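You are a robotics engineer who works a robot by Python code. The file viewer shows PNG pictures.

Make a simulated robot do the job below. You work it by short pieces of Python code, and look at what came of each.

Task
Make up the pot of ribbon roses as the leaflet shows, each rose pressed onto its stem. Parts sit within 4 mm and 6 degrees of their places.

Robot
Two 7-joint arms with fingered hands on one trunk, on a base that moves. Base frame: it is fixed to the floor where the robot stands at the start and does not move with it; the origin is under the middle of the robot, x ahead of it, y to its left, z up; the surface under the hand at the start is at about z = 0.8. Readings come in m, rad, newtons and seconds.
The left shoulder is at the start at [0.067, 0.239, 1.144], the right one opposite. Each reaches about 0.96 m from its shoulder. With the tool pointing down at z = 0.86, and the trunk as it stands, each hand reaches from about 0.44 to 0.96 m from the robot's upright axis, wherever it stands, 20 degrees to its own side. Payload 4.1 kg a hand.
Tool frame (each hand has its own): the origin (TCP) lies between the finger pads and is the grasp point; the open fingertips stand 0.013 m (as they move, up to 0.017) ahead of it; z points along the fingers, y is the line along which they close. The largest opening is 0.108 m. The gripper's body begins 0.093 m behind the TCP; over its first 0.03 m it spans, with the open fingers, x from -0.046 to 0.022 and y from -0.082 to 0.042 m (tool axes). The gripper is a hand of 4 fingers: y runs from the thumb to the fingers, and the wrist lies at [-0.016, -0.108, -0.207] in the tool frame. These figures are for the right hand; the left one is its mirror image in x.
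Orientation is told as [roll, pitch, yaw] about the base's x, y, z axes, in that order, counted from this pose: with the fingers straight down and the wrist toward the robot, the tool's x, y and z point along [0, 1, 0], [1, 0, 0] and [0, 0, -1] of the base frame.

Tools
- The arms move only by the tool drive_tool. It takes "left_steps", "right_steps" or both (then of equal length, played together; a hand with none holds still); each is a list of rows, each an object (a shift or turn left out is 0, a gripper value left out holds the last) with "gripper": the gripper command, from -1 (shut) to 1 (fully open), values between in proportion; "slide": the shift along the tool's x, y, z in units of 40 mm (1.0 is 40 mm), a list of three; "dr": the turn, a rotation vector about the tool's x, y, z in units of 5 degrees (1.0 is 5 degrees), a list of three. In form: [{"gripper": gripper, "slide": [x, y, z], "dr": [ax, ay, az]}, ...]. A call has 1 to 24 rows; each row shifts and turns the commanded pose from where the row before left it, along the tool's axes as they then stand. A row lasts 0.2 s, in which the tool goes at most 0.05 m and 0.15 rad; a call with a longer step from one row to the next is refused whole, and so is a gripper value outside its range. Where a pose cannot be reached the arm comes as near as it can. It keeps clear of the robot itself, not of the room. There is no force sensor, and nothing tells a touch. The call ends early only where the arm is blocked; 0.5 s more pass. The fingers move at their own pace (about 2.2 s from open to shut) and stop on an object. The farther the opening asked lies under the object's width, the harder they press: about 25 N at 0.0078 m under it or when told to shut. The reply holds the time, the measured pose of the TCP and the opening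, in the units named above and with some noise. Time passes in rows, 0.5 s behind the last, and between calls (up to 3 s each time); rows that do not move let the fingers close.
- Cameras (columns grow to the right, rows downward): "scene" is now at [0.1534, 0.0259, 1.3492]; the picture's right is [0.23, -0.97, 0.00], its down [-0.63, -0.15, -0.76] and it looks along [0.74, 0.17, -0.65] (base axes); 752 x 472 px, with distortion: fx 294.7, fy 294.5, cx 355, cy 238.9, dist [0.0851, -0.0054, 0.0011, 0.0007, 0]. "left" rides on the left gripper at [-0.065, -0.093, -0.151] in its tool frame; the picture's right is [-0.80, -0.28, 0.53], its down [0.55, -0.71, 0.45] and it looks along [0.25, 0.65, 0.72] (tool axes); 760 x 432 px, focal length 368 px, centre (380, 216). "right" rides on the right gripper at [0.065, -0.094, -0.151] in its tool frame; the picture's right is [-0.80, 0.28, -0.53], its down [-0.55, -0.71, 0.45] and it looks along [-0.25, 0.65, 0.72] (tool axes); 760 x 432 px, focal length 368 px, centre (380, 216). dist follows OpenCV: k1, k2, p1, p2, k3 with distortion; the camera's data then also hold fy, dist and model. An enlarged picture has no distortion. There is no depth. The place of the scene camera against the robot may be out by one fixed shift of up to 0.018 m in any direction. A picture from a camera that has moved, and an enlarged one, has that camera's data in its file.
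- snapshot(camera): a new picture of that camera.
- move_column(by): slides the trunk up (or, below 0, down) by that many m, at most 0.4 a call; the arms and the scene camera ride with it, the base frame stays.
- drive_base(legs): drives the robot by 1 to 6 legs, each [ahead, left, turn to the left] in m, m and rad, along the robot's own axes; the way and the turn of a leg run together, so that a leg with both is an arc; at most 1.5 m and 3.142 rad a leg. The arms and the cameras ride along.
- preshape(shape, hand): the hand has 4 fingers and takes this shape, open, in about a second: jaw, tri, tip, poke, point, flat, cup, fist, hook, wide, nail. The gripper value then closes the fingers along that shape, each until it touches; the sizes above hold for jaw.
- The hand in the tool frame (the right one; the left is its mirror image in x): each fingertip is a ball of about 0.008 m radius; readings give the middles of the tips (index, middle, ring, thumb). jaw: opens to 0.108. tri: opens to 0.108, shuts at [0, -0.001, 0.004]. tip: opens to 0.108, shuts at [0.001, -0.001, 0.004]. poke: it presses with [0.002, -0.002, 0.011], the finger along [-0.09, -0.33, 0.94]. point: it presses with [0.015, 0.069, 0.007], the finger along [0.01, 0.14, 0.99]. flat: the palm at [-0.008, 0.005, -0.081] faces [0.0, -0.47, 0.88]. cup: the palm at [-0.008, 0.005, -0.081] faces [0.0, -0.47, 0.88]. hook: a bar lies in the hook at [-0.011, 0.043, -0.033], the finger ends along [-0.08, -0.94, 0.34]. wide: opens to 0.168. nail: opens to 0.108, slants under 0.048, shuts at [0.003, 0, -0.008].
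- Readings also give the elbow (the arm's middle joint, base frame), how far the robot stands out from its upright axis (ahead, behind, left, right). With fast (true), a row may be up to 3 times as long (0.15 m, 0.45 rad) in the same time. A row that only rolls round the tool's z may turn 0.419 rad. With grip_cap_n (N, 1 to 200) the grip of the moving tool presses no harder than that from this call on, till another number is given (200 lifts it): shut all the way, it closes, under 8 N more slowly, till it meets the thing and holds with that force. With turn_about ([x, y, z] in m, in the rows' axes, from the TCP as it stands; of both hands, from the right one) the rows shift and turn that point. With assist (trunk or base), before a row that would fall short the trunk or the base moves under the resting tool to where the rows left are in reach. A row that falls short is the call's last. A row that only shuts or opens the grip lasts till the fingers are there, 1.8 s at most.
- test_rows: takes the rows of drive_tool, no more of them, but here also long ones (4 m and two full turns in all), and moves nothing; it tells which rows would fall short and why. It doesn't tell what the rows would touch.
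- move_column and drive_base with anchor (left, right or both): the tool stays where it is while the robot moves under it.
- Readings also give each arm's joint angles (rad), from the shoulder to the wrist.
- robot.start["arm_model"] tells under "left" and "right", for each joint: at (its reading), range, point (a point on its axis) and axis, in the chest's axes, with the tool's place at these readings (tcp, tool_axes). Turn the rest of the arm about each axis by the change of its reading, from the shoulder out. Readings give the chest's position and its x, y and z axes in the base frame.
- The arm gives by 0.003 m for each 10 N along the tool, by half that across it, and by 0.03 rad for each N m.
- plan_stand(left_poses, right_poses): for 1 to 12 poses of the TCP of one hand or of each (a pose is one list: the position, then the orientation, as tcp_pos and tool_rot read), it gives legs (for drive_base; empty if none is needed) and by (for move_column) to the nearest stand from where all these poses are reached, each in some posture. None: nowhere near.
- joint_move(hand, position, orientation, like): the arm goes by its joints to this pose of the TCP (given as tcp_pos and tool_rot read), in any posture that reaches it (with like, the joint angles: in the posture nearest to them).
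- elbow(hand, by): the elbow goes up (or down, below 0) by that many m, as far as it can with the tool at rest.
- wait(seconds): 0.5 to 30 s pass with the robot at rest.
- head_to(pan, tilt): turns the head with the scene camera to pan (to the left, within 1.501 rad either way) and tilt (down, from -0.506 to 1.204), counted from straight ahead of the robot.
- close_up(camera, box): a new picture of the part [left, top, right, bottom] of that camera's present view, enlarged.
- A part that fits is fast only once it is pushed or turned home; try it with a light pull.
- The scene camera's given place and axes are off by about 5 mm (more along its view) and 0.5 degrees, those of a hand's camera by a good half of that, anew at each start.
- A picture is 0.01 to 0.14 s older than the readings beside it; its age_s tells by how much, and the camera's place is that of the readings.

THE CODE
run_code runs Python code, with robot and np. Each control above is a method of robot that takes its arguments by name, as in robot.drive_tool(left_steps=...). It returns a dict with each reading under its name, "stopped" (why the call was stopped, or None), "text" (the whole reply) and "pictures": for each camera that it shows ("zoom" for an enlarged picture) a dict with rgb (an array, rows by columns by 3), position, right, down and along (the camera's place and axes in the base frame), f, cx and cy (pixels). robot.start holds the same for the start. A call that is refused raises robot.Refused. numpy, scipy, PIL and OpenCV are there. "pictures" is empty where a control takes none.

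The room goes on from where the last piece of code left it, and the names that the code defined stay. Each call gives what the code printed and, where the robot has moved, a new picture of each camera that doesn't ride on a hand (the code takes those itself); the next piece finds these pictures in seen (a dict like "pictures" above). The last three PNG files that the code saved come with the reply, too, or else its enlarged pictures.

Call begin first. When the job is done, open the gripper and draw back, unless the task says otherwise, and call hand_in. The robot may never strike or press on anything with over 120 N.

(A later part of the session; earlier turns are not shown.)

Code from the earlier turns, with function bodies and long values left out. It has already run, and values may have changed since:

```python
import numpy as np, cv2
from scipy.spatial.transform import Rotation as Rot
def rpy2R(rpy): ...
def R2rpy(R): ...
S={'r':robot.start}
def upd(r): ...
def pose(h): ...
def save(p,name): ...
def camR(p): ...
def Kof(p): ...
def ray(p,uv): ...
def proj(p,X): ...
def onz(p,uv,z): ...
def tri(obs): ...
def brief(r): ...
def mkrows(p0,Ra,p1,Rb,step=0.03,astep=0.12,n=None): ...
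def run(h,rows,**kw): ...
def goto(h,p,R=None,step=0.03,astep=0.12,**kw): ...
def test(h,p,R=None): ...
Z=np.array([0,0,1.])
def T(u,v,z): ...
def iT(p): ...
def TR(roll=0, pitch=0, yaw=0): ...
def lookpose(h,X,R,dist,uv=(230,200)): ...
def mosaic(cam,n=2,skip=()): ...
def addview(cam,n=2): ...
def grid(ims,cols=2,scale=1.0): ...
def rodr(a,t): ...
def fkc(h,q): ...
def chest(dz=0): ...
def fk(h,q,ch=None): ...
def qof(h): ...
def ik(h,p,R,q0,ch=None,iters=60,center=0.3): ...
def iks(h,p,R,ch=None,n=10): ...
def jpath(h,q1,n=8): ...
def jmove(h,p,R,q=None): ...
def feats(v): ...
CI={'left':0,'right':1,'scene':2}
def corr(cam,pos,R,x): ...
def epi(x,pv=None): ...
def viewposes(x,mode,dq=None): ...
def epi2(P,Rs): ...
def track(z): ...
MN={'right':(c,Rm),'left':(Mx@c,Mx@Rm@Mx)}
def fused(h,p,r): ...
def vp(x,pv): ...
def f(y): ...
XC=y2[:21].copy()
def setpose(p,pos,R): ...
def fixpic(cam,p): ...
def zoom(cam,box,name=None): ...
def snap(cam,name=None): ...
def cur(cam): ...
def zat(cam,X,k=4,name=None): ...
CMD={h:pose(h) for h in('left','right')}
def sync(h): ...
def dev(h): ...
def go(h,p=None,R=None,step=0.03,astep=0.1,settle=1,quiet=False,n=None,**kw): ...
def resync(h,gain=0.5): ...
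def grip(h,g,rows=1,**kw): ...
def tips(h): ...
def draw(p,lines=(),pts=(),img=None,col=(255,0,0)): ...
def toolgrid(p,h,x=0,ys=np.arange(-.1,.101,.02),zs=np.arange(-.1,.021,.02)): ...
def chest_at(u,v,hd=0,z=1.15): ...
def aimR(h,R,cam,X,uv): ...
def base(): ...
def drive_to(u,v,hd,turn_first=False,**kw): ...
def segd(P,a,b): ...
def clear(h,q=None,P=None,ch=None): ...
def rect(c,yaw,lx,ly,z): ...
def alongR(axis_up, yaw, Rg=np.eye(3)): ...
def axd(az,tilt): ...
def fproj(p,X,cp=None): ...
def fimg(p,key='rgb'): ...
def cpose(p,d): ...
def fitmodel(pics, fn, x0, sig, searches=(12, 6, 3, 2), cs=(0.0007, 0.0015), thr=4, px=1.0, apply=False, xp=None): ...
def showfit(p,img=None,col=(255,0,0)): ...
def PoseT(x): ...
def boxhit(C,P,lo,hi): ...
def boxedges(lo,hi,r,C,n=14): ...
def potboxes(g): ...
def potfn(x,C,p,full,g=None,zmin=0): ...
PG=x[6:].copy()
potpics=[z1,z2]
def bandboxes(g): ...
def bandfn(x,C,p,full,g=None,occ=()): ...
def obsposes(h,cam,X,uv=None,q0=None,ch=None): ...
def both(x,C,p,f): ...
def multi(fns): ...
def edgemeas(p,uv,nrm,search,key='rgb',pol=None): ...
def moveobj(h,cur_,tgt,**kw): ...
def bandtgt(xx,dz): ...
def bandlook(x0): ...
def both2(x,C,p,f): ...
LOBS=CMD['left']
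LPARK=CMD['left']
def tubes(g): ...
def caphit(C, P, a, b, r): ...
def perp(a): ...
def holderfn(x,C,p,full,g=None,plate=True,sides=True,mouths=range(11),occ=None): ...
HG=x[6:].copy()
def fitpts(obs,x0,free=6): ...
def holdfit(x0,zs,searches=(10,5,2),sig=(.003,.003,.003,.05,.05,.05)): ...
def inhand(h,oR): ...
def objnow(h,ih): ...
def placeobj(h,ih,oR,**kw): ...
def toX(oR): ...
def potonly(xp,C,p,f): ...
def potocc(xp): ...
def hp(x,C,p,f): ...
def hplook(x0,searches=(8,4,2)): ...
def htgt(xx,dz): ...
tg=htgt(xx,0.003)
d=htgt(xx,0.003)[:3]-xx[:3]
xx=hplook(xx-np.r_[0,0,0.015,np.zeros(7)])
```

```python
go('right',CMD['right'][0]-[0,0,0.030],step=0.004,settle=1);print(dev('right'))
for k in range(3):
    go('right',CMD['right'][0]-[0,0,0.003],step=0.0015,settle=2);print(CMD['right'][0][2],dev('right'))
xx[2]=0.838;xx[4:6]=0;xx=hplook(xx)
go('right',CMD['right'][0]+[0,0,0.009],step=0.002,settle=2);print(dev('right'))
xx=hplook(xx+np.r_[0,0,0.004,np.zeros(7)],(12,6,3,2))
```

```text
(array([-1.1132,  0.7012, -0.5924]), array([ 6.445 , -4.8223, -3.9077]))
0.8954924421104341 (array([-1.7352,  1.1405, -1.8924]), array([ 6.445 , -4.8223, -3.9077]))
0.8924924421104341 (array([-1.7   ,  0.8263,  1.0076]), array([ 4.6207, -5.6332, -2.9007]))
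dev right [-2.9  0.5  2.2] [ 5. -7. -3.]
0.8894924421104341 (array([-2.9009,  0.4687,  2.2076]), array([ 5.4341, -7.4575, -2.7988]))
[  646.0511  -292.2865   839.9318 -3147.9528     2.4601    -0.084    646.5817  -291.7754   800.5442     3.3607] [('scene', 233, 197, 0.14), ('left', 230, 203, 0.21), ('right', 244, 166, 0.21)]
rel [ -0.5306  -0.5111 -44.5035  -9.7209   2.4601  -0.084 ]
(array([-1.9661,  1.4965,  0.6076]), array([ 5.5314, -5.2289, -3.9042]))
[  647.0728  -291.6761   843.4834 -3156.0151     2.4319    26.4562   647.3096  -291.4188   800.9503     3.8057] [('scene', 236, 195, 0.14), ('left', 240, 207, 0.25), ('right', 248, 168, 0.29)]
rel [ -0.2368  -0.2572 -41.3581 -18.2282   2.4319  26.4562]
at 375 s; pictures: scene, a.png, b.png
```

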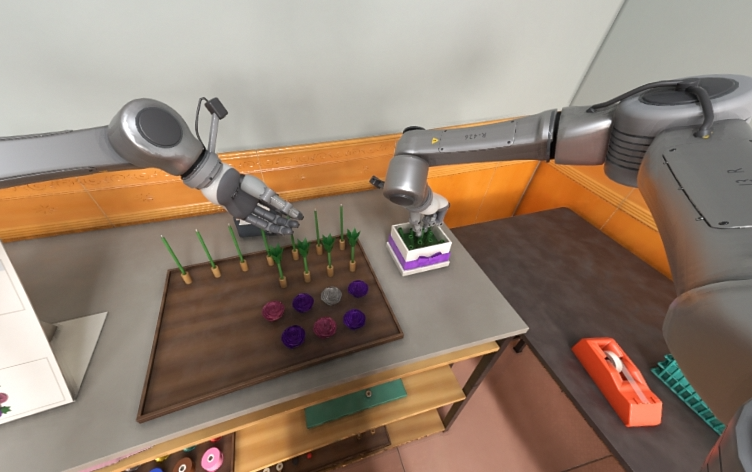

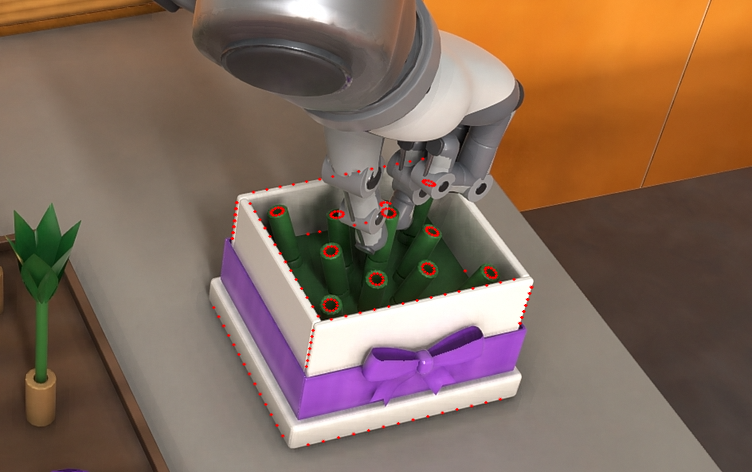

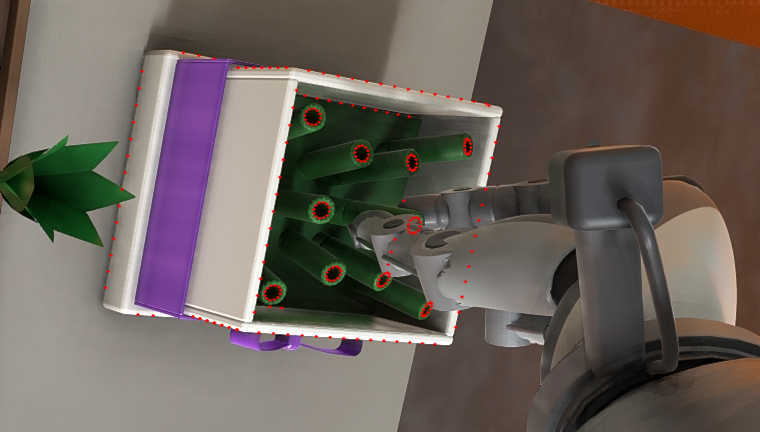

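```python
go('right',CMD['right'][0]-[0,0,0.0055],step=0.002,settle=2);print(dev('right'))
grip('right',-0.55,rows=2)
go('right',CMD['right'][0]+[0,0,0.03],step=0.008)
xx[2]=0.8399;xx[4:6]=0;xx=hplook(xx)
grip('right',-0.97,rows=2,grip_cap_n=7);print(tips('right'))
top=T(xx[0],xx[1],xx[2]+HG[3]+0.001);Rt=CMD['right'][1]
pt=top+[0,0,0.0095]-Rt@[0.001,-0.001,0]
go('right',pt+[0,0,0.004],step=0.004);print(dev('right'))
for dz in(0,0.003,0.006,0.009):
    go('right',pt-[0,0,dz],step=0.002,settle=2,quiet=True);print(dz,dev('right'))
xx=hplook(xx)
go('right',pt+[0,0,0.03],step=0.008)
xx=hplook(xx)
```

```text
(array([-0.9881,  1.288 ,  1.1076]), array([ 3.7073, -6.0403, -2.8972]))
[  646.5662  -291.9983   840.1328 -3149.1125    -2.2462    -0.5501   647.3275  -291.7507   800.7777     3.3366] [('scene', 231, 209, 0.14), ('left', 232, 222, 0.21), ('right', 246, 176, 0.23)]
rel [ -0.7613  -0.2476 -44.5361 -10.8565  -2.2462  -0.5501]
[[  1.8   3.4   4.2]
 [ -8.2  -4.  -55.8]
 [-27.   -6.8 -63. ]
 [  0.6  -9.4   4. ]]
dev right [-2.8  1.  -2.1] [ 5. -2. -5.]
(array([-2.7667,  0.9948, -2.0539]), array([ 5.2252, -2.0877, -5.0576]))
0 (array([-0.8971,  3.0503,  1.2461]), array([ 6.344 , -7.0536, -3.8033]))
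0.003 (array([-1.8399,  2.9445,  3.3461]), array([  2.5883, -10.9109,  -3.6749]))
0.006 (array([-1.7421,  2.9236,  6.1461]), array([  2.5938, -10.9096,  -2.6749]))
0.009 (array([-1.6443,  2.9028,  9.0461]), array([  1.5463, -13.5515,  -7.5559]))
[  646.5378  -291.9371   839.9332 -3149.7597    -0.114     -0.5714   647.1816  -291.6719   800.6236     2.0725] [('scene', 232, 197, 0.15), ('left', 231, 215, 0.18), ('right', 246, 164, 0.24)]
rel [ -0.6437  -0.2653 -44.5816 -10.2395  -0.114   -0.5714]
dev right [-2.5  2.  -1.3] [ 7. -7. -5.]
[  646.4706  -292.1868   839.9658 -3148.8971    -0.8678     1.1684   646.8251  -291.5331   800.6316     1.5172] [('scene', 233, 215, 0.16), ('left', 230, 223, 0.19), ('right', 247, 195, 0.25)]
rel [ -0.3545  -0.6537 -44.5569  -8.8217  -0.8678   1.1684]
at 389 s; pictures: scene, a.png, b.png
```

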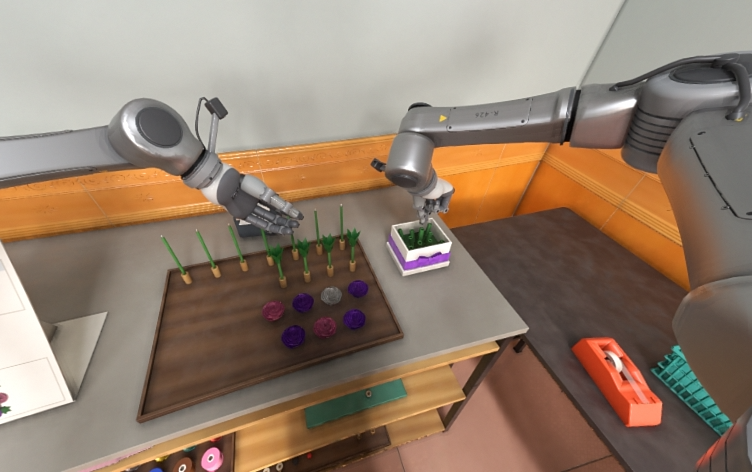

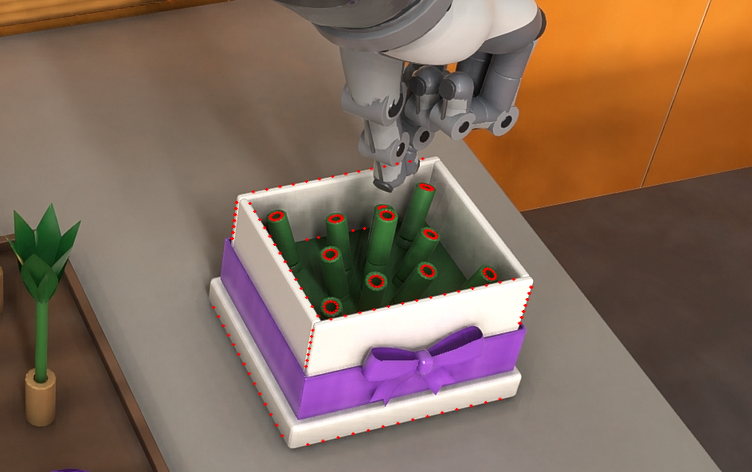

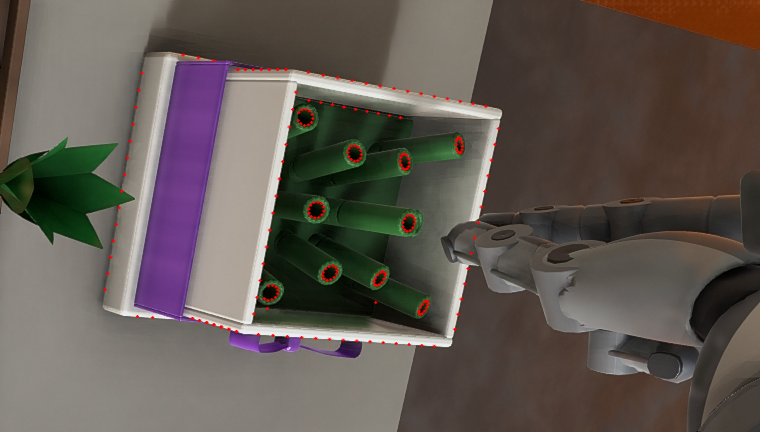

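```python
HP=np.r_[0.6465,-0.2921,0.8399,-0.008,0,0];POT=np.r_[xx[6:10],0,0]
go('right',CMD['right'][0]+[0,0,0.1]);resync('right')
Lc=T(0.63,-0.11,0.88)
z1=zat('left',Lc,2.2,'a.png');z2=zat('scene',T(0.63,-0.03,0.88),5,'b.png')
```

```text
at 393 s; pictures: scene, a.png, b.png
```

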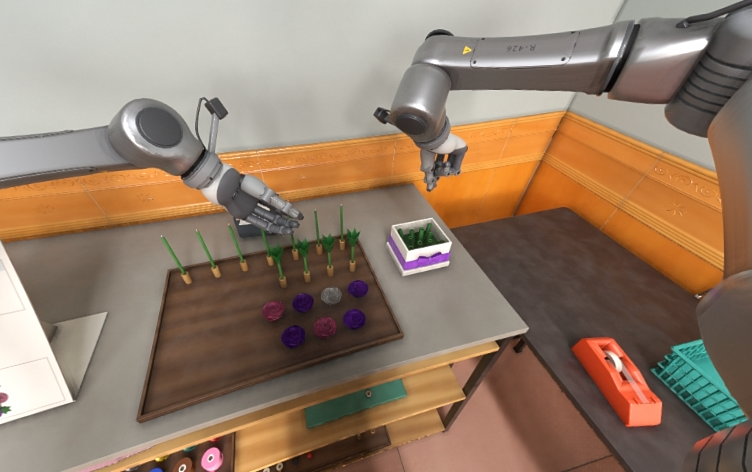

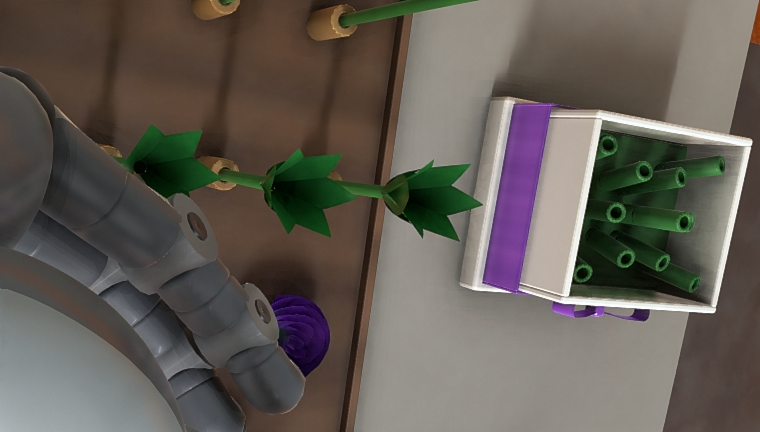

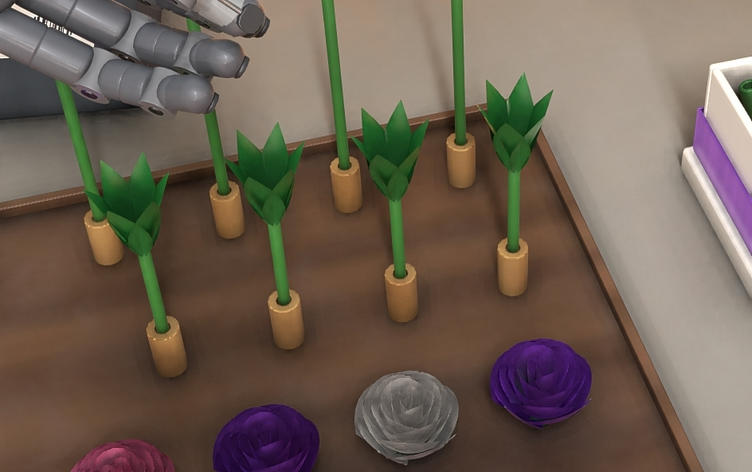

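```python
go('left',LOBS[0]+[0,0.03,0.12]);go('left',*LPARK)
for cam in[T(0.33,-0.15,0.97),T(0.36,-0.25,0.97),T(0.42,-0.33,0.98)]:
    for m,a,pn,Rn,q in obsposes('right',cam,T(0.62,-0.04,0.88),uv=(200,150))[:4]:
        print(iT(cam),round(m,2),a,iT(pn).round(2),q.round(2),iT(fk('right',q)[2][[3,5]]).round(2).tolist())
print(qof('right'))
```

```text
[ 0.33 -0.15  0.97] 0.27 120 [ 0.43 -0.03  0.87] [-0.38  0.39 -0.24  2.25 -2.58  0.67 -1.  ] [[-0.05, -0.3, 0.88], [0.24, -0.15, 0.93]]
[ 0.33 -0.15  0.97] 0.25 100 [ 0.43 -0.05  0.84] [-0.38  0.44 -0.2   2.22 -2.61  0.67 -1.28] [[-0.05, -0.32, 0.88], [0.24, -0.17, 0.92]]
[ 0.33 -0.15  0.97] 0.23 140 [ 0.43 -0.01  0.9 ] [-0.37  0.33 -0.26  2.28 -2.56  0.69 -0.7 ] [[-0.05, -0.28, 0.87], [0.24, -0.13, 0.95]]
[ 0.33 -0.15  0.97] 0.21 80 [ 0.44 -0.08  0.83] [-0.36  0.5  -0.16  2.21 -2.65  0.66 -1.53] [[-0.04, -0.34, 0.89], [0.25, -0.19, 0.92]]
[ 0.36 -0.25  0.97] 0.55 40 [ 0.48 -0.19  0.83] [ 0.01  1.26 -0.58  1.94 -2.31  0.07 -1.8 ] [[0.1, -0.53, 1.08], [0.32, -0.34, 0.93]]
[ 0.36 -0.25  0.97] 0.55 60 [ 0.45 -0.16  0.83] [ 0.03  1.26 -0.67  1.97 -2.28  0.06 -1.5 ] [[0.1, -0.53, 1.08], [0.31, -0.32, 0.92]]
[ 0.36 -0.25  0.97] 0.52 20 [ 0.5  -0.21  0.85] [-0.01  1.26 -0.48  1.94 -2.35  0.09 -2.08] [[0.09, -0.53, 1.09], [0.34, -0.35, 0.95]]
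[ 0.36 -0.25  0.97] 0.5 80 [ 0.43 -0.14  0.84] [ 0.04  1.25 -0.73  2.01 -2.27  0.05 -1.19] [[0.1, -0.53, 1.08], [0.29, -0.3, 0.92]]
[ 0.42 -0.33  0.98] 0.62 100 [ 0.43 -0.17  0.88] [-0.16  1.12 -0.49  1.84 -0.82  0.6  -2.38] [[0.05, -0.51, 1.04], [0.34, -0.38, 0.94]]
[ 0.42 -0.33  0.98] 0.55 40 [ 0.5  -0.23  0.84] [ 1.13  1.39 -1.98  1.65 -2.32 -0.55 -1.34] [[0.26, -0.51, 1.23], [0.4, -0.42, 0.94]]
[ 0.42 -0.33  0.98] 0.54 120 [ 0.42 -0.15  0.91] [-0.13  1.23 -0.63  1.97 -0.58  0.49 -2.23] [[0.06, -0.52, 1.07], [0.33, -0.36, 0.96]]
[ 0.42 -0.33  0.98] 0.53 60 [ 0.47 -0.21  0.84] [ 1.13  1.39 -2.02  1.71 -2.33 -0.56 -1.02] [[0.27, -0.51, 1.23], [0.38, -0.41, 0.93]]
[ 1.541  1.185 -1.459  1.642 -2.021  1.693 -1.234]
at 402 s; pictures: scene
```

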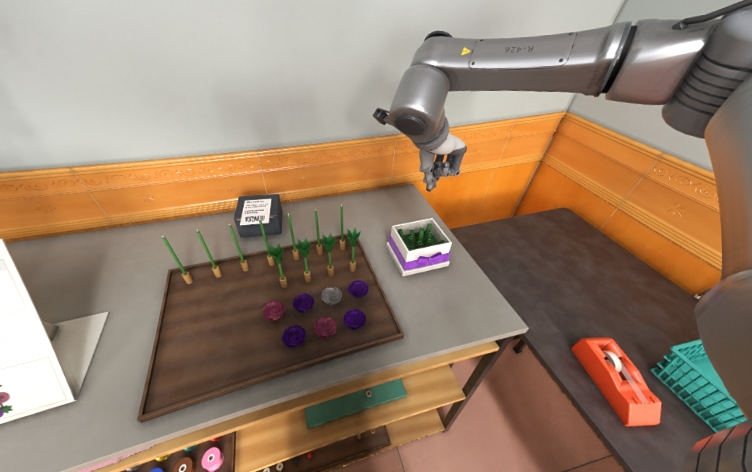

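```python
def onaxis(p,uv,P0,a=Z):
    o,d=ray(p,uv);A=np.array([a,-d]).T;s=np.linalg.lstsq(A,o-P0,rcond=None)[0];return P0+a*s[0]
LS=[onz(z2,uv,0.8365) for uv in[(163,325),(284,298),(400,271),(512,246)]]
for P in LS: print(iT(P))
print('cup base',iT(onaxis(z2,(514,168),LS[3])),'cup top centre',iT(onaxis(z2,(519,100),LS[3])))
print(tri([(z2,(524,73)),(z1,(470,165))])[1],iT(tri([(z2,(524,73)),(z1,(470,165))])[0]),iT(tri([(z2,(553,90)),(z1,(483,206))])[0]))
go('right',T(0.47,-0.17,1.02),TR(0,0,0));go('right',T(0.47,-0.17,0.92),TR(0,-12,0),step=0.02,settle=2);print(qof('right'))
z3=snap('right','a.png');z4=zat('right',LS[3]+[0,0,0.05],2.3,'b.png')
```

```text
[0.6409 0.0763 0.8365]
[0.6415 0.0163 0.8365]
[ 0.6429 -0.0436  0.8365]
[ 0.6435 -0.1033  0.8365]
cup base [ 0.6435 -0.1033  0.8934] cup top centre [ 0.6435 -0.1033  0.9385]
[0.37, 0.37] [ 0.659  -0.1134  0.9397] [ 0.6427 -0.1229  0.9404]
dev right [-3.2  0.1 -0.9] [-5.  2. -2.]
[ 1.232  1.346 -1.51   2.515 -2.724  1.295 -1.41 ]
at 408 s; pictures: scene, a.png, b.png
```

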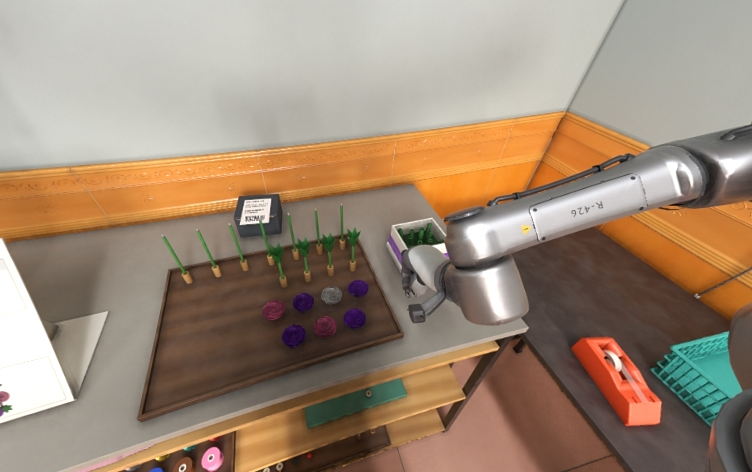

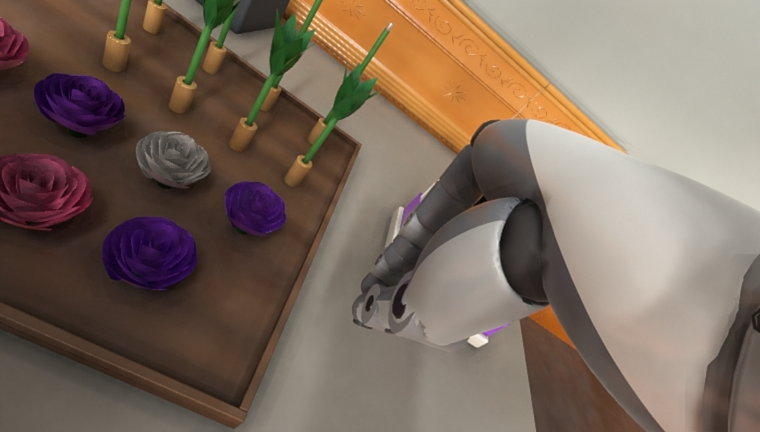

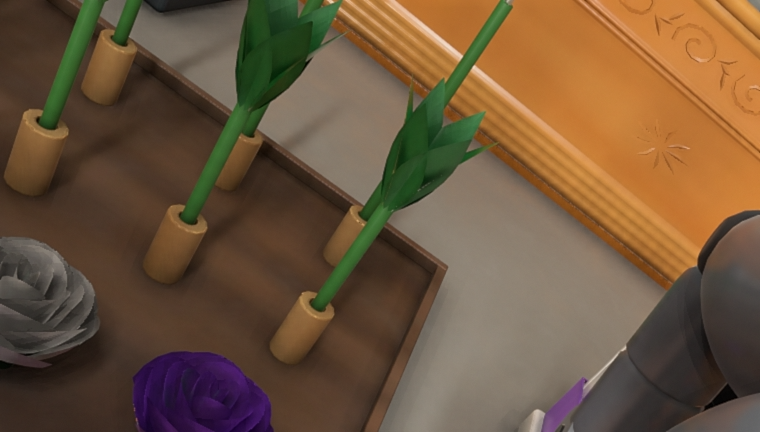

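```python
def rodaxis(x): 
    a=T(x[3],x[4],1);return T(*x[:3]),a/np.linalg.norm(a)
def rodx(P,a):
    a=iT(a);return np.r_[iT(P),a[0]/a[2],a[1]/a[2]]
RS=0.003
def rodedges(P0,a,C,s,r,key='green',pol=-1):
    m=np.cross(a,P0-C);m/=np.linalg.norm(m);n=len(s);Q=P0+np.outer(s,a)
    return [np.vstack([Q+r*m,Q-r*m]),np.tile(a,(2*n,1)),np.vstack([np.tile(m,(n,1)),np.tile(-m,(n,1))]),np.ones(2*n,bool),key,pol]
def standing(x,C,p,f,s1=0.05,r=None):
    P0,a=rodaxis(np.r_[x[0],x[1],0.8365,x[2],x[3]]);return [rodedges(P0,a,C,np.linspace(0.006,s1,20),r or x[4])]
SPR=[]
for P in LS:
    x,info=fitmodel([z2,z4 if iT(P)[1]<0.05 else z3],multi(standing),np.r_[iT(P)[:2],0,0,0.003],[.002,.002,.03,.03,.001],searches=(8,4,2));print(x*1000,info);SPR.append(x)
save(showfit(z2),'a.png')
```

```text
[639.2462  77.5407  -4.9476  -2.4795   2.8411] [('scene', 40, 40, 0.11), ('right', 40, 22, 0.15)]
[640.5934  16.8692   8.7098 -15.8465   2.8909] [('scene', 40, 40, 0.04), ('right', 40, 40, 0.05)]
[642.0783 -42.81   -14.0538   0.9401   2.8299] [('scene', 40, 40, 0.05), ('right', 40, 38, 0.05)]
[ 643.221  -103.3155    9.1928  -12.2808    2.8603] [('scene', 40, 40, 0.02), ('right', 40, 40, 0.05)]
at 408 s; pictures: a.png
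```

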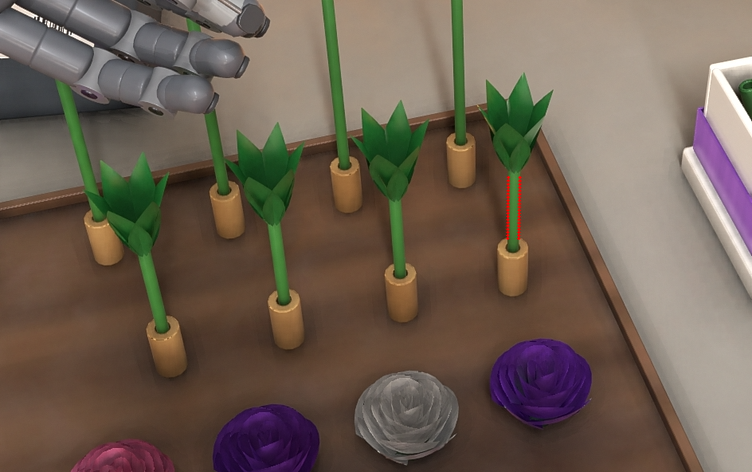

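```python
def handcaps(h,t,R,op=0.006):
    e=op/2
    C=[((-0.012,0.025,-0.095),(-0.014,-0.06,-0.135),0.036),((-0.014,-0.06,-0.14),(-0.016,-0.108,-0.207),0.048),
       ((0,-0.008-e,0.003),(-0.001,-0.02-0.8*e,-0.018),0.009),((-0.001,-0.02-0.8*e,-0.018),(-0.003,-0.032-0.4*e,-0.048),0.012),((-0.003,-0.032-0.4*e,-0.048),(-0.006,-0.035,-0.1),0.016),
       ((0,0.008+e,0.004),(0.001,0.02+0.9*e,-0.014),0.009),((0.001,0.02+0.9*e,-0.014),(0.003,0.036+0.6*e,-0.035),0.011),((0.003,0.036+0.6*e,-0.035),(0.008,0.035,-0.085),0.012),
       ((-0.019,0.03,-0.036),(-0.019,0.0,-0.04),0.019),((-0.019,0.03,-0.036),(-0.019,0.03,-0.085),0.02),
       ((0.066,-0.097,-0.154),(0.072,-0.11,-0.168),0.022),((0.068,-0.105,-0.162),(0.01,-0.09,-0.175),0.014)]
    m=np.array([1 if h=='right' else -1,1,1])
    return [(t+R@(np.array(a)*m),t+R@(np.array(b)*m),r) for a,b,r in C]
def armcaps(h,q,ch=None):
    t,R,pts=fk(h,q,ch)
    return [(pts[2],pts[3],0.07),(pts[3],pts[4],0.065),(pts[4],pts[5],0.048),(pts[5],pts[6],0.05)]
def capclear(caps,P): return min(segd(P,a,b)-r for a,b,r in caps)
def sight(caps,C,X,near=0.0):
    P=C+np.outer(np.linspace(0,1,120),X-C);return capclear(caps,P)
def drawcaps(p,caps):
    im=p['rgb'].copy()
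    for a,b,r in caps:
        for s in np.linspace(0,1,5):
            X=a+(b-a)*s;uv=proj(p,X);rr=p['f']*r/((X-p['position'])@p['along'])
            if 0<rr<500 and np.abs(uv).max()<3000: cv2.circle(im,(int(uv[0]),int(uv[1])),int(rr),(0,255,255),1)
    return im
def tube(k,X=None):
    o,R=PoseT(HP if X is None else X);Bs,Ms,A=tubes(HG);return o+R@Ms[k],R@A[k]
for k in range(11): print(k,iT(tube(k)[0]),iT(tube(k)[1]))
def Ry(d): return rodr(np.array([0,1.,0]),np.radians(d))
go('right',T(0.52,-0.17,1.03),TR(0,0,0));go('right',T(0.62,-0.15,1.05),alongR(Z,0,Ry(40)),settle=2);print(qof('right'))
s=zat('scene',pose('right')[0]+T(-0.05,-0.07,0.1),2)
save(drawcaps(s,handcaps('right',*pose('right'))+armcaps('right',qof('right'))),'a.png')
```

```text
0 [ 0.6465 -0.2921  0.8988] [0. 0. 1.]
1 [ 0.6467 -0.263   0.8784] [0.0023 0.2928 0.9562]
2 [ 0.6719 -0.2777  0.8784] [0.2547 0.1444 0.9562]
3 [ 0.6716 -0.3069  0.8784] [ 0.2524 -0.1484  0.9562]
4 [ 0.6463 -0.3212  0.8784] [-0.0023 -0.2928  0.9562]
5 [ 0.6211 -0.3065  0.8784] [-0.2547 -0.1444  0.9562]
6 [ 0.6214 -0.2773  0.8784] [-0.2524  0.1484  0.9562]
7 [ 0.6829 -0.2476  0.8782] [0.2259 0.2779 0.9337]
8 [ 0.6821 -0.3372  0.8782] [ 0.2215 -0.2815  0.9337]
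9 [ 0.6101 -0.3366  0.8782] [-0.2259 -0.2779  0.9337]
10 [ 0.6109 -0.247   0.8782] [-0.2215  0.2815  0.9337]
[ 1.175  1.45  -1.337  1.805 -1.297  0.403 -2.454]
at 414 s; pictures: scene, a.png
```

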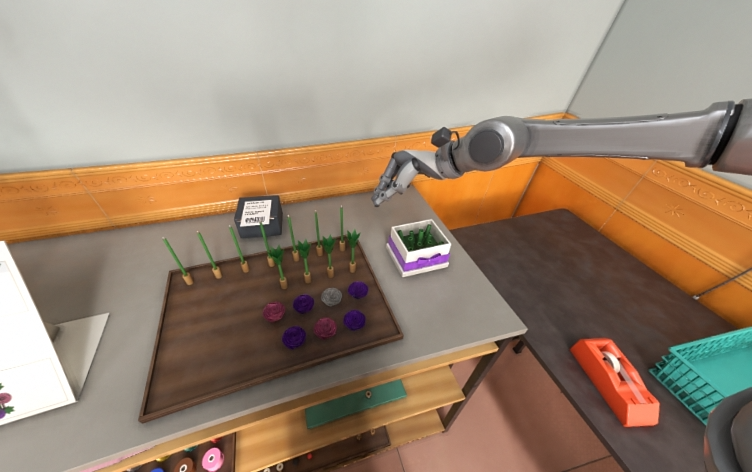

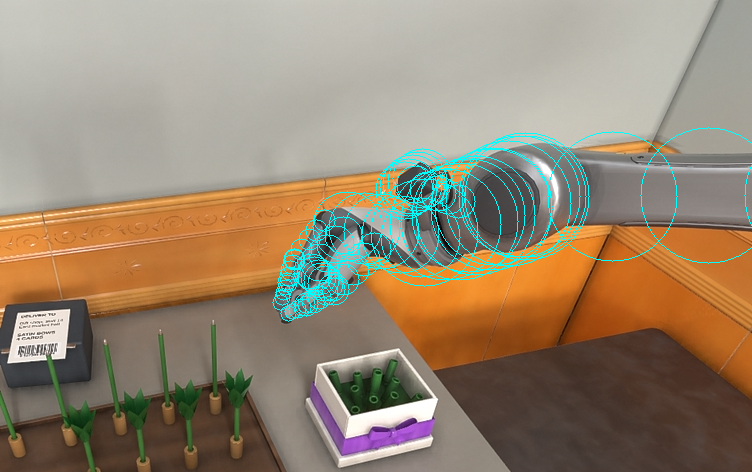

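```python
def ringpts(P,a,r,n=8):
    e1,e2=perp(a);th=np.linspace(0,2*np.pi,n,endpoint=False);return P+r*(np.outer(np.cos(th),e1)+np.outer(np.sin(th),e2))
def sprigpts(B,a): return np.vstack([ringpts(B+a*s,a,r) for s,r in[(.03,.003),(.045,.003),(.06,.003),(.075,.003),(.086,.004),(.097,.009),(.11,.013),(.122,.016),(.133,.0195)]])
def stempts(B,a,L=0.162): return np.vstack([ringpts(B+a*s,a,.003,4) for s in np.linspace(0.03,L,15)])
def potpts():
    o,R=PoseT(POT);P=[]
    for z in(0.03,0.06,0.084):
        for s in np.linspace(-1,1,13):
            P+=[[PG[0]*s,PG[1],z],[PG[0]*s,-PG[1],z],[PG[0],PG[1]*s,z],[-PG[0],PG[1]*s,z]]
    return np.vstack([o+np.array(P)@R.T]+[ringpts(*tube(k),0.0058) for k in range(11)])
OBS={'pot':potpts()}
for i,x in enumerate(SPR): OBS['sprig%d'%i]=sprigpts(T(x[0],x[1],0.8075),Z)
STP=[(0.7223+0.0005*i*2,0.2984-0.0663*i) for i in range(7)]
for i,x in enumerate(STP): OBS['stem%d'%i]=stempts(T(*x,0.8075),Z)
def allobs(skip=()): return np.vstack([v for k,v in OBS.items() if k not in skip])
def evalpose(h,t,R,skip=(),op=0.006,look=None,ch=None,q0=None,cams=()):
    q,e,m=ik(h,t,R,qof(h) if q0 is None else q0,ch,iters=30,center=0.1)
    if e>0.002: return None
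    caps=handcaps(h,t,R,op)+armcaps(h,q,ch)
    tab=min(min(a[2],b[2])-r for a,b,r in caps)-0.8075
    return dict(m=round(m,2),q6=round(q[5],2),clr=round(capclear(caps,allobs(skip))*1000),tab=round(tab*1000),vis=[round(sight(caps,C,look)*1000) for C in cams],q=q.round(2))
SC=cur('scene')['position'];LC=T(0.8,0.08,1.2);print(iT(SC))
for i in(3,0):
  for yaw in(-30,0,20,40):
    print('pick',i,yaw,evalpose('right',T(SPR[i][0],SPR[i][1],0.88),alongR(Z,yaw,Ry(40)),skip=['sprig%d'%j for j in range(i,4)],op=0.03))
for k in(7,10,8,9):
  M_,a=tube(k)
  for yaw in(-60,-30,0,30,60):
    print('tube',k,yaw,evalpose('right',M_+a*0.04,alongR(a,yaw,Ry(40)),skip=['sprig3'],look=M_+a*0.005,cams=[SC,LC],op=0.02))
```

```text
[0.1437 0.0434 1.4104]
pick 3 -30 {'m': np.float64(0.15), 'q6': np.float64(0.92), 'clr': 39, 'tab': 60, 'vis': [], 'q': array([ 0.87,  1.06, -1.08,  1.93, -2.71,  0.92, -1.03])}
pick 3 0 {'m': np.float64(0.7), 'q6': np.float64(0.16), 'clr': 33, 'tab': 60, 'vis': [], 'q': array([ 1.07,  1.15, -1.5 ,  1.58, -1.57,  0.16, -2.31])}
pick 3 20 None
pick 3 40 None
pick 0 -30 {'m': np.float64(0.07), 'q6': np.float64(1.22), 'clr': 44, 'tab': 60, 'vis': [], 'q': array([ 1.14,  0.67, -1.32,  1.84, -2.79,  1.22, -0.76])}
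pick 0 0 {'m': np.float64(0.46), 'q6': np.float64(0.57), 'clr': 29, 'tab': 60, 'vis': [], 'q': array([ 1.12,  0.8 , -1.31,  1.65, -2.4 ,  0.57, -1.45])}
pick 0 20 {'m': np.float64(0.28), 'q6': np.float64(0.39), 'clr': 3, 'tab': 60, 'vis': [], 'q': array([ 1.05,  0.77, -1.33,  1.4 , -1.39,  0.39, -2.72])}
pick 0 40 None
tube 7 -60 {'m': np.float64(0.4), 'q6': np.float64(1.38), 'clr': 19, 'tab': 94, 'vis': [4, 1], 'q': array([ 1.31,  1.06, -1.48,  1.72, -2.46,  1.38, -0.86])}
tube 7 -30 {'m': np.float64(0.76), 'q6': np.float64(0.78), 'clr': 19, 'tab': 94, 'vis': [10, 9], 'q': array([ 1.34,  1.21, -1.57,  1.6 , -2.1 ,  0.78, -1.49])}
tube 7 0 {'m': np.float64(0.26), 'q6': np.float64(0.74), 'clr': 16, 'tab': 91, 'vis': [8, 12], 'q': array([ 1.12,  1.18, -1.35,  1.27, -1.29,  0.74, -2.74])}
tube 7 30 None
tube 7 60 None
tube 10 -60 None
tube 10 -30 None
tube 10 0 {'m': np.float64(0.67), 'q6': np.float64(0.27), 'clr': 17, 'tab': 92, 'vis': [-5, 7], 'q': array([ 0.91,  1.46, -1.25,  1.84, -2.17,  0.27, -2.04])}
tube 10 30 None
tube 10 60 None
tube 8 -60 {'m': np.float64(1.0), 'q6': np.float64(0.61), 'clr': 14, 'tab': 90, 'vis': [19, 17], 'q': array([ 1.2 ,  1.38, -1.54,  1.49, -1.87,  0.61, -1.14])}
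tube 8 -30 {'m': np.float64(0.37), 'q6': np.float64(0.47), 'clr': 14, 'tab': 87, 'vis': [16, 22], 'q': array([ 0.77,  1.33, -1.16,  1.27, -0.88,  0.47, -2.63])}
tube 8 0 None
tube 8 30 None
tube 8 60 None
tube 9 -60 {'m': np.float64(0.07), 'q6': np.float64(0.75), 'clr': 19, 'tab': 86, 'vis': [6, 23], 'q': array([ 0.04,  1.24, -0.23,  1.99, -2.79,  0.75, -0.79])}
tube 9 -30 {'m': np.float64(0.24), 'q6': np.float64(0.36), 'clr': 21, 'tab': 91, 'vis': [8, 27], 'q': array([-0.06,  0.99, -0.07,  1.6 , -1.41,  0.36, -2.76])}
tube 9 0 None
tube 9 30 None
tube 9 60 None
at 414 s; pictures: none, as the robot has not moved
```

```python
def bestq(h,t,R,ch=None):
    best=None
    for q0 in([1.4,1.1,-1.5,1.6,-1.9,1.1,-2.0],[1.4,1.1,-1.5,1.6,-1.9,1.3,-0.3],[1.4,1.1,-1.5,1.3,-1.0,1.2,1.5]):
        q,e,m=ik(h,t,R,q0,ch,iters=25)
        if e<0.002 and q[5]>0:
            sc=min(m,q[5]-0.1)
            if best is None or sc>best[0]: best=(sc,q)
    return best
def scan(name,t,Rf,yaws,skip=(),look=None,cams=(),ch=None,op=0.02):
    s=name+': '
    for yaw in yaws:
        R=Rf(yaw);tt=t(R) if callable(t) else t;b=bestq('right',tt,R,ch)
        if b is None or b[0]<0.15: continue
        caps=handcaps('right',tt,R,op)+armcaps('right',b[1],ch)
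        s+=f"[{yaw}: m{b[0]:.2f} c{capclear(caps,allobs(skip))*1000:.0f} "+','.join(f"{sight(caps,C,look)*1000:.0f}" for C in cams)+"] "
    print(s)
for st in[(-0.006,0.07,0,1.217),(-0.006,-0.08,0,1.217)]:
    ch=chest_at(*st);sc=T(0.144,st[1]-0.027,1.41);print(st)
    for i in(3,0): scan('pick%d'%i,T(SPR[i][0],SPR[i][1],0.88),lambda y:alongR(Z,y,Ry(35)),range(-180,30,20),['sprig%d'%j for j in range(i,4)],ch=ch,op=0.03)
    for k in(7,10,8,9):
        M_,a=tube(k);scan('tube%d'%k,M_+a*0.04,lambda y:alongR(a,y,Ry(35)),range(-180,30,20),['sprig3'],M_+a*0.005,[sc,LC],ch)
```

```text
(-0.006, 0.07, 0, 1.217)
pick3: [-140: m0.28 c-12 ] [-120: m0.39 c-15 ] [-100: m0.48 c-1 ] [-80: m0.56 c15 ] [-60: m0.36 c27 ] [-40: m0.19 c35 ] [-20: m0.35 c43 ] [0: m0.21 c31 ] [20: m0.15 c22 ] 
pick0: [-120: m0.26 c61 ] [-100: m0.41 c68 ] [-80: m0.53 c72 ] [-60: m0.58 c63 ] [-40: m0.37 c49 ] [-20: m0.24 c37 ] [0: m0.50 c27 ] [20: m0.33 c3 ] 
tube7: [-120: m0.25 c14 5,-16] [-100: m0.40 c16 7,-8] [-80: m0.55 c17 12,-5] [-60: m0.59 c19 12,1] [-40: m0.66 c19 12,7] [-20: m0.70 c18 9,11] [0: m0.32 c16 8,12] [20: m0.21 c14 11,7] 
tube10: [-180: m0.21 c17 -5,-14] [-160: m0.24 c19 -9,2] [-140: m0.26 c20 -19,2] [-120: m0.28 c19 -25,3] [-100: m0.29 c19 -23,7] [-80: m0.29 c17 -44,12] [0: m0.31 c17 -4,7] 
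tube8: [-140: m0.34 c20 22,20] [-120: m0.54 c18 23,17] [-100: m0.75 c17 24,15] [-80: m0.93 c16 21,15] [-60: m0.66 c14 18,17] [-40: m0.43 c14 16,20] [-20: m0.30 c15 17,24] [0: m0.37 c17 19,24] 
tube9: [-180: m0.39 c16 -5,25] [-160: m0.49 c14 1,23] [-140: m0.57 c14 3,20] [-120: m0.66 c15 -2,18] [-100: m0.45 c17 4,18] [-80: m0.16 c18 8,20] [-40: m0.22 c20 6,26] [0: m0.35 c18 15,23] [20: m0.76 c16 19,20] 
(-0.006, -0.08, 0, 1.217)
pick3: [-120: m0.29 c-15 ] [-100: m0.42 c-1 ] [-80: m0.55 c15 ] [-60: m0.55 c27 ] [-40: m0.33 c35 ] [-20: m0.23 c43 ] [0: m0.51 c31 ] [20: m0.31 c22 ] 
pick0: [-80: m0.25 c72 ] [-60: m0.42 c63 ] [-40: m0.52 c49 ] [-20: m0.39 c37 ] [0: m0.43 c27 ] [20: m0.35 c3 ] 
tube7: [-100: m0.32 c16 8,-8] [-80: m0.49 c17 10,-5] [-60: m0.60 c19 14,1] [-40: m0.68 c19 15,7] [-20: m0.81 c18 11,11] [0: m0.73 c16 9,12] [20: m0.17 c14 10,7] 
tube10: [-140: m0.20 c20 -9,2] [-120: m0.25 c19 -17,3] [-100: m0.29 c19 -26,7] [-80: m0.33 c17 -26,12] [-60: m0.34 c16 -41,17] [0: m0.29 c17 -8,7] [20: m0.37 c18 -6,2] 
tube8: [-140: m0.27 c20 15,20] [-120: m0.47 c18 18,17] [-100: m0.64 c17 21,15] [-80: m0.85 c16 21,15] [-60: m0.82 c14 18,17] [-40: m0.55 c14 15,20] [-20: m0.40 c15 14,24] [0: m0.35 c17 16,24] [20: m0.48 c19 19,21] 
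tube9: [-180: m0.40 c16 -15,25] [-160: m0.47 c14 -12,23] [-140: m0.52 c14 -8,20] [-120: m0.56 c15 -12,18] [-100: m0.55 c17 -37,18] [-80: m0.27 c18 2,20] [-20: m0.21 c20 4,26] [20: m0.35 c16 14,20]
at 414 s; pictures: none, as the robot has not moved
```

```python
PIN=np.array([0.001,0.0,0.0035])
def standpt(x,z): return T(x[0]+x[2]*(z-0.8365),x[1]+x[3]*(z-0.8365),z)
def standax(x): a=T(x[2],x[3],1);return a/np.linalg.norm(a)
grip('right',-0.55)
i=3;Rg=alongR(standax(SPR[i]),-20,Ry(35));pg=standpt(SPR[i],0.879)-Rg@PIN
go('right',pg-Rg[:,2]*0.15,Rg);go('right',pg-Rg[:,2]*0.05,step=0.02,settle=2);print(dev('right'),qof('right'));resync('right')
zs=[zat('right',standpt(SPR[i],0.87),2),zat('scene',standpt(SPR[i],0.88),6)]
x,info=fitmodel(zs,multi(lambda x,C,p,f:standing(x,C,p,f,r=0.00287)),SPR[i][:4],[.002,.002,.03,.03],searches=(10,4,2));print(x*1000,info)
save(showfit(zs[0]),'a.png');save(showfit(zs[1]),'b.png')
```

```text
(array([-1.5239,  0.7599, -0.5815]), array([0.4921, 2.1219, 2.0156])) [ 1.159  1.257 -1.379  1.925 -2.433  0.668 -1.183]
[ 642.1583 -102.7428   12.7602  -13.1757] [('right', 40, 40, 0.07), ('scene', 40, 40, 0.04)]
at 420 s; pictures: scene, a.png, b.png
```

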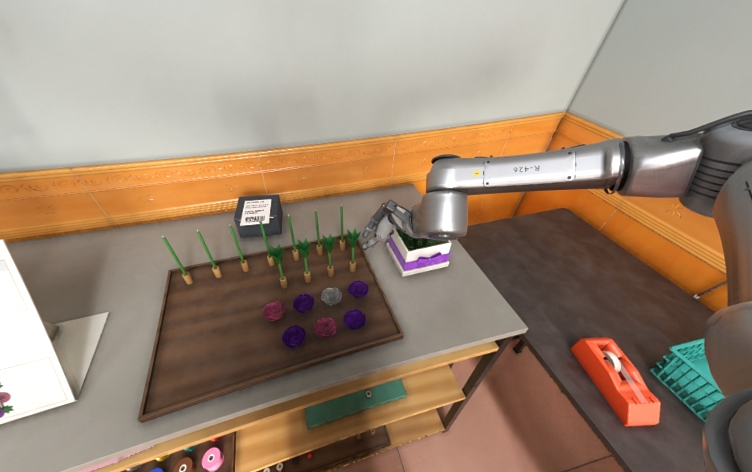

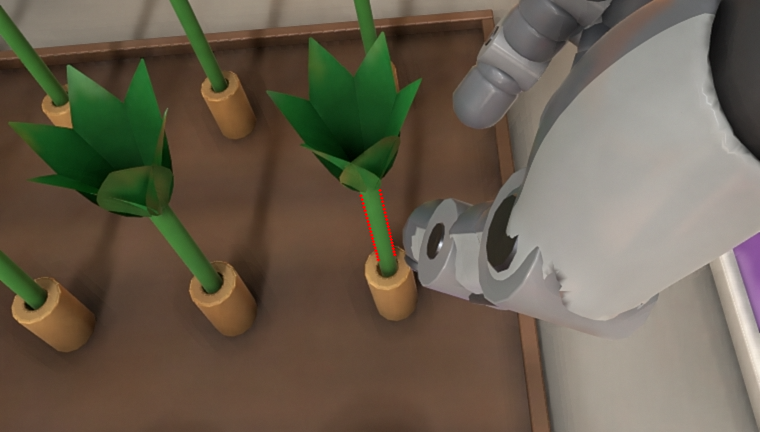

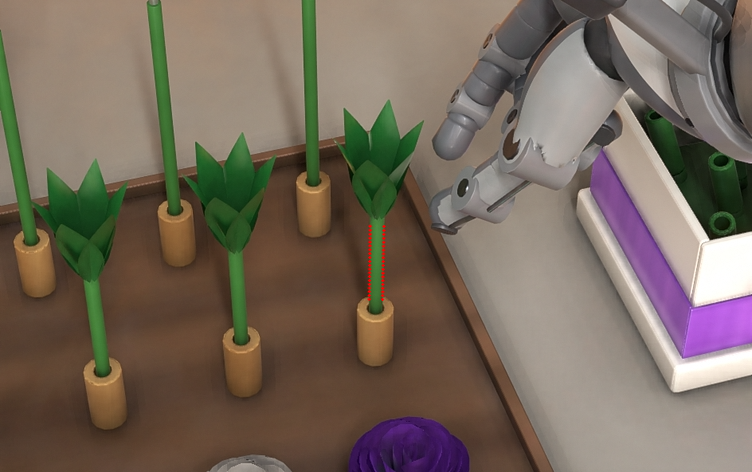

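```python
def mounttrue(h):
    k=CI[h]*6;c,Rc=MN[h];return c+Rc@XC[k:k+3],Rc@Rot.from_rotvec(XC[k+3:k+6]).as_matrix()
def handfrom(p,h='right'):
    pos,R=p.get('fitcp',(p['position'],camR(p)));c,Rc=mounttrue(h);Rt=R@Rc.T;return pos-Rt@c,Rt
SPR[i][:4]=x
t,Rt=handfrom(zs[0]);off=t-CMD['right'][0];print('hand-CMD',iT(off)*1000)
pg=standpt(SPR[i],0.879)-Rg@PIN-off*0.7
go('right',pg,step=0.01,settle=2);print(dev('right'))
grip('right',-0.8,rows=2,grip_cap_n=7);print(S['r']['right_opening'],tips('right')[[0,3]])
z=zat('right',pg,4);z2=zat('scene',pg,6)
x,info=fitmodel([z,z2],multi(lambda x,C,p,f:standing(x,C,p,f,r=0.00287)),SPR[i][:4],[.002,.002,.03,.03],searches=(10,4,2));print(x*1000,info)
t,Rt=handfrom(z);print('stem in tool',Rt.T@(standpt(x,0.879)-t)*1000)
save(showfit(z),'a.png');save(z2,'b.png')
```

```text
hand-CMD [-0.6652  0.1144 -0.2889]
(array([-1.8243, -0.7771, -0.7717]), array([-1.9752,  0.8008,  2.0356]))
0.0102 [[  0.8  10.1   4.2]
 [  1.1 -11.7   3.3]]
[ 640.1665 -103.0903    0.5787   -1.3651] [('right', 40, 8, 0.41), ('scene', 40, 16, 0.28)]
stem in tool [ 1.2335 -1.7614  2.807 ]
at 423 s; pictures: scene, a.png, b.png
```

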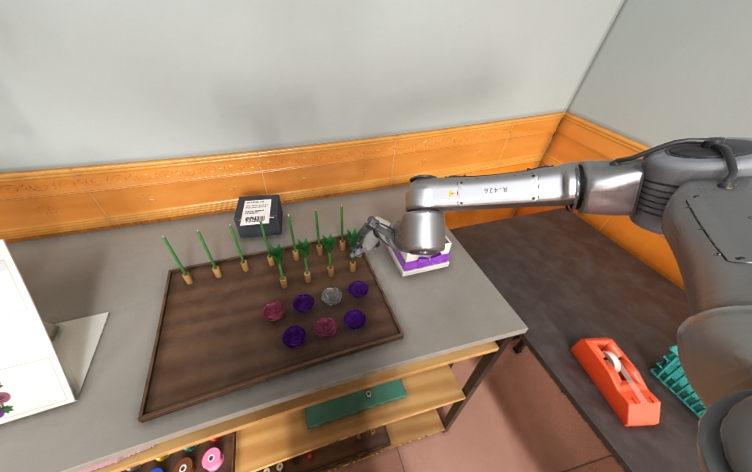

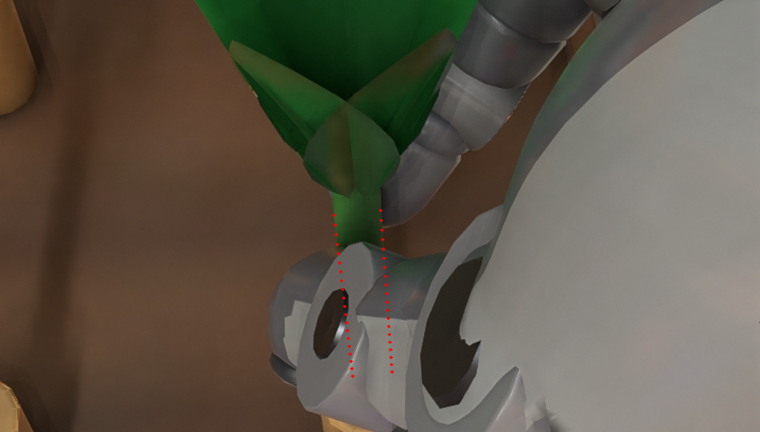

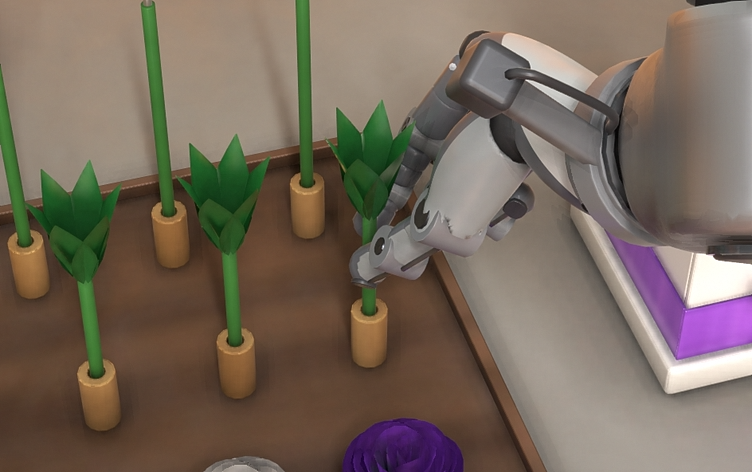

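```python
r=grip('right',-1,rows=8,grip_cap_n=10);print(r['right_opening'],tips('right')[[0,3]],dev('right'))
a=zat('right',pg,4)
go('right',CMD['right'][0]+[0,0,0.05],step=0.005,settle=3);print(S['r']['right_opening'],tips('right')[[0,3]],dev('right'))
b=zat('right',CMD['right'][0],4);z2=zat('scene',CMD['right'][0]-[0,0,0.02],6)
save(grid([a['rgb'],b['rgb']],1),'a.png');save(z2,'b.png')
```

```text
0.0013 [[ 1.   7.1  3.6]
 [ 1.2 -9.2  3.3]] (array([-1.6848, -0.6024, -0.6717]), array([-1.9752,  0.8008,  2.0356]))
0.0013 [[ 1.   7.1  3.6]
 [ 1.2 -9.2  3.3]] (array([-1.1204,  0.6065, -1.0717]), array([-1.9752,  0.8008,  2.0356]))
at 429 s; pictures: scene, a.png, b.png
```

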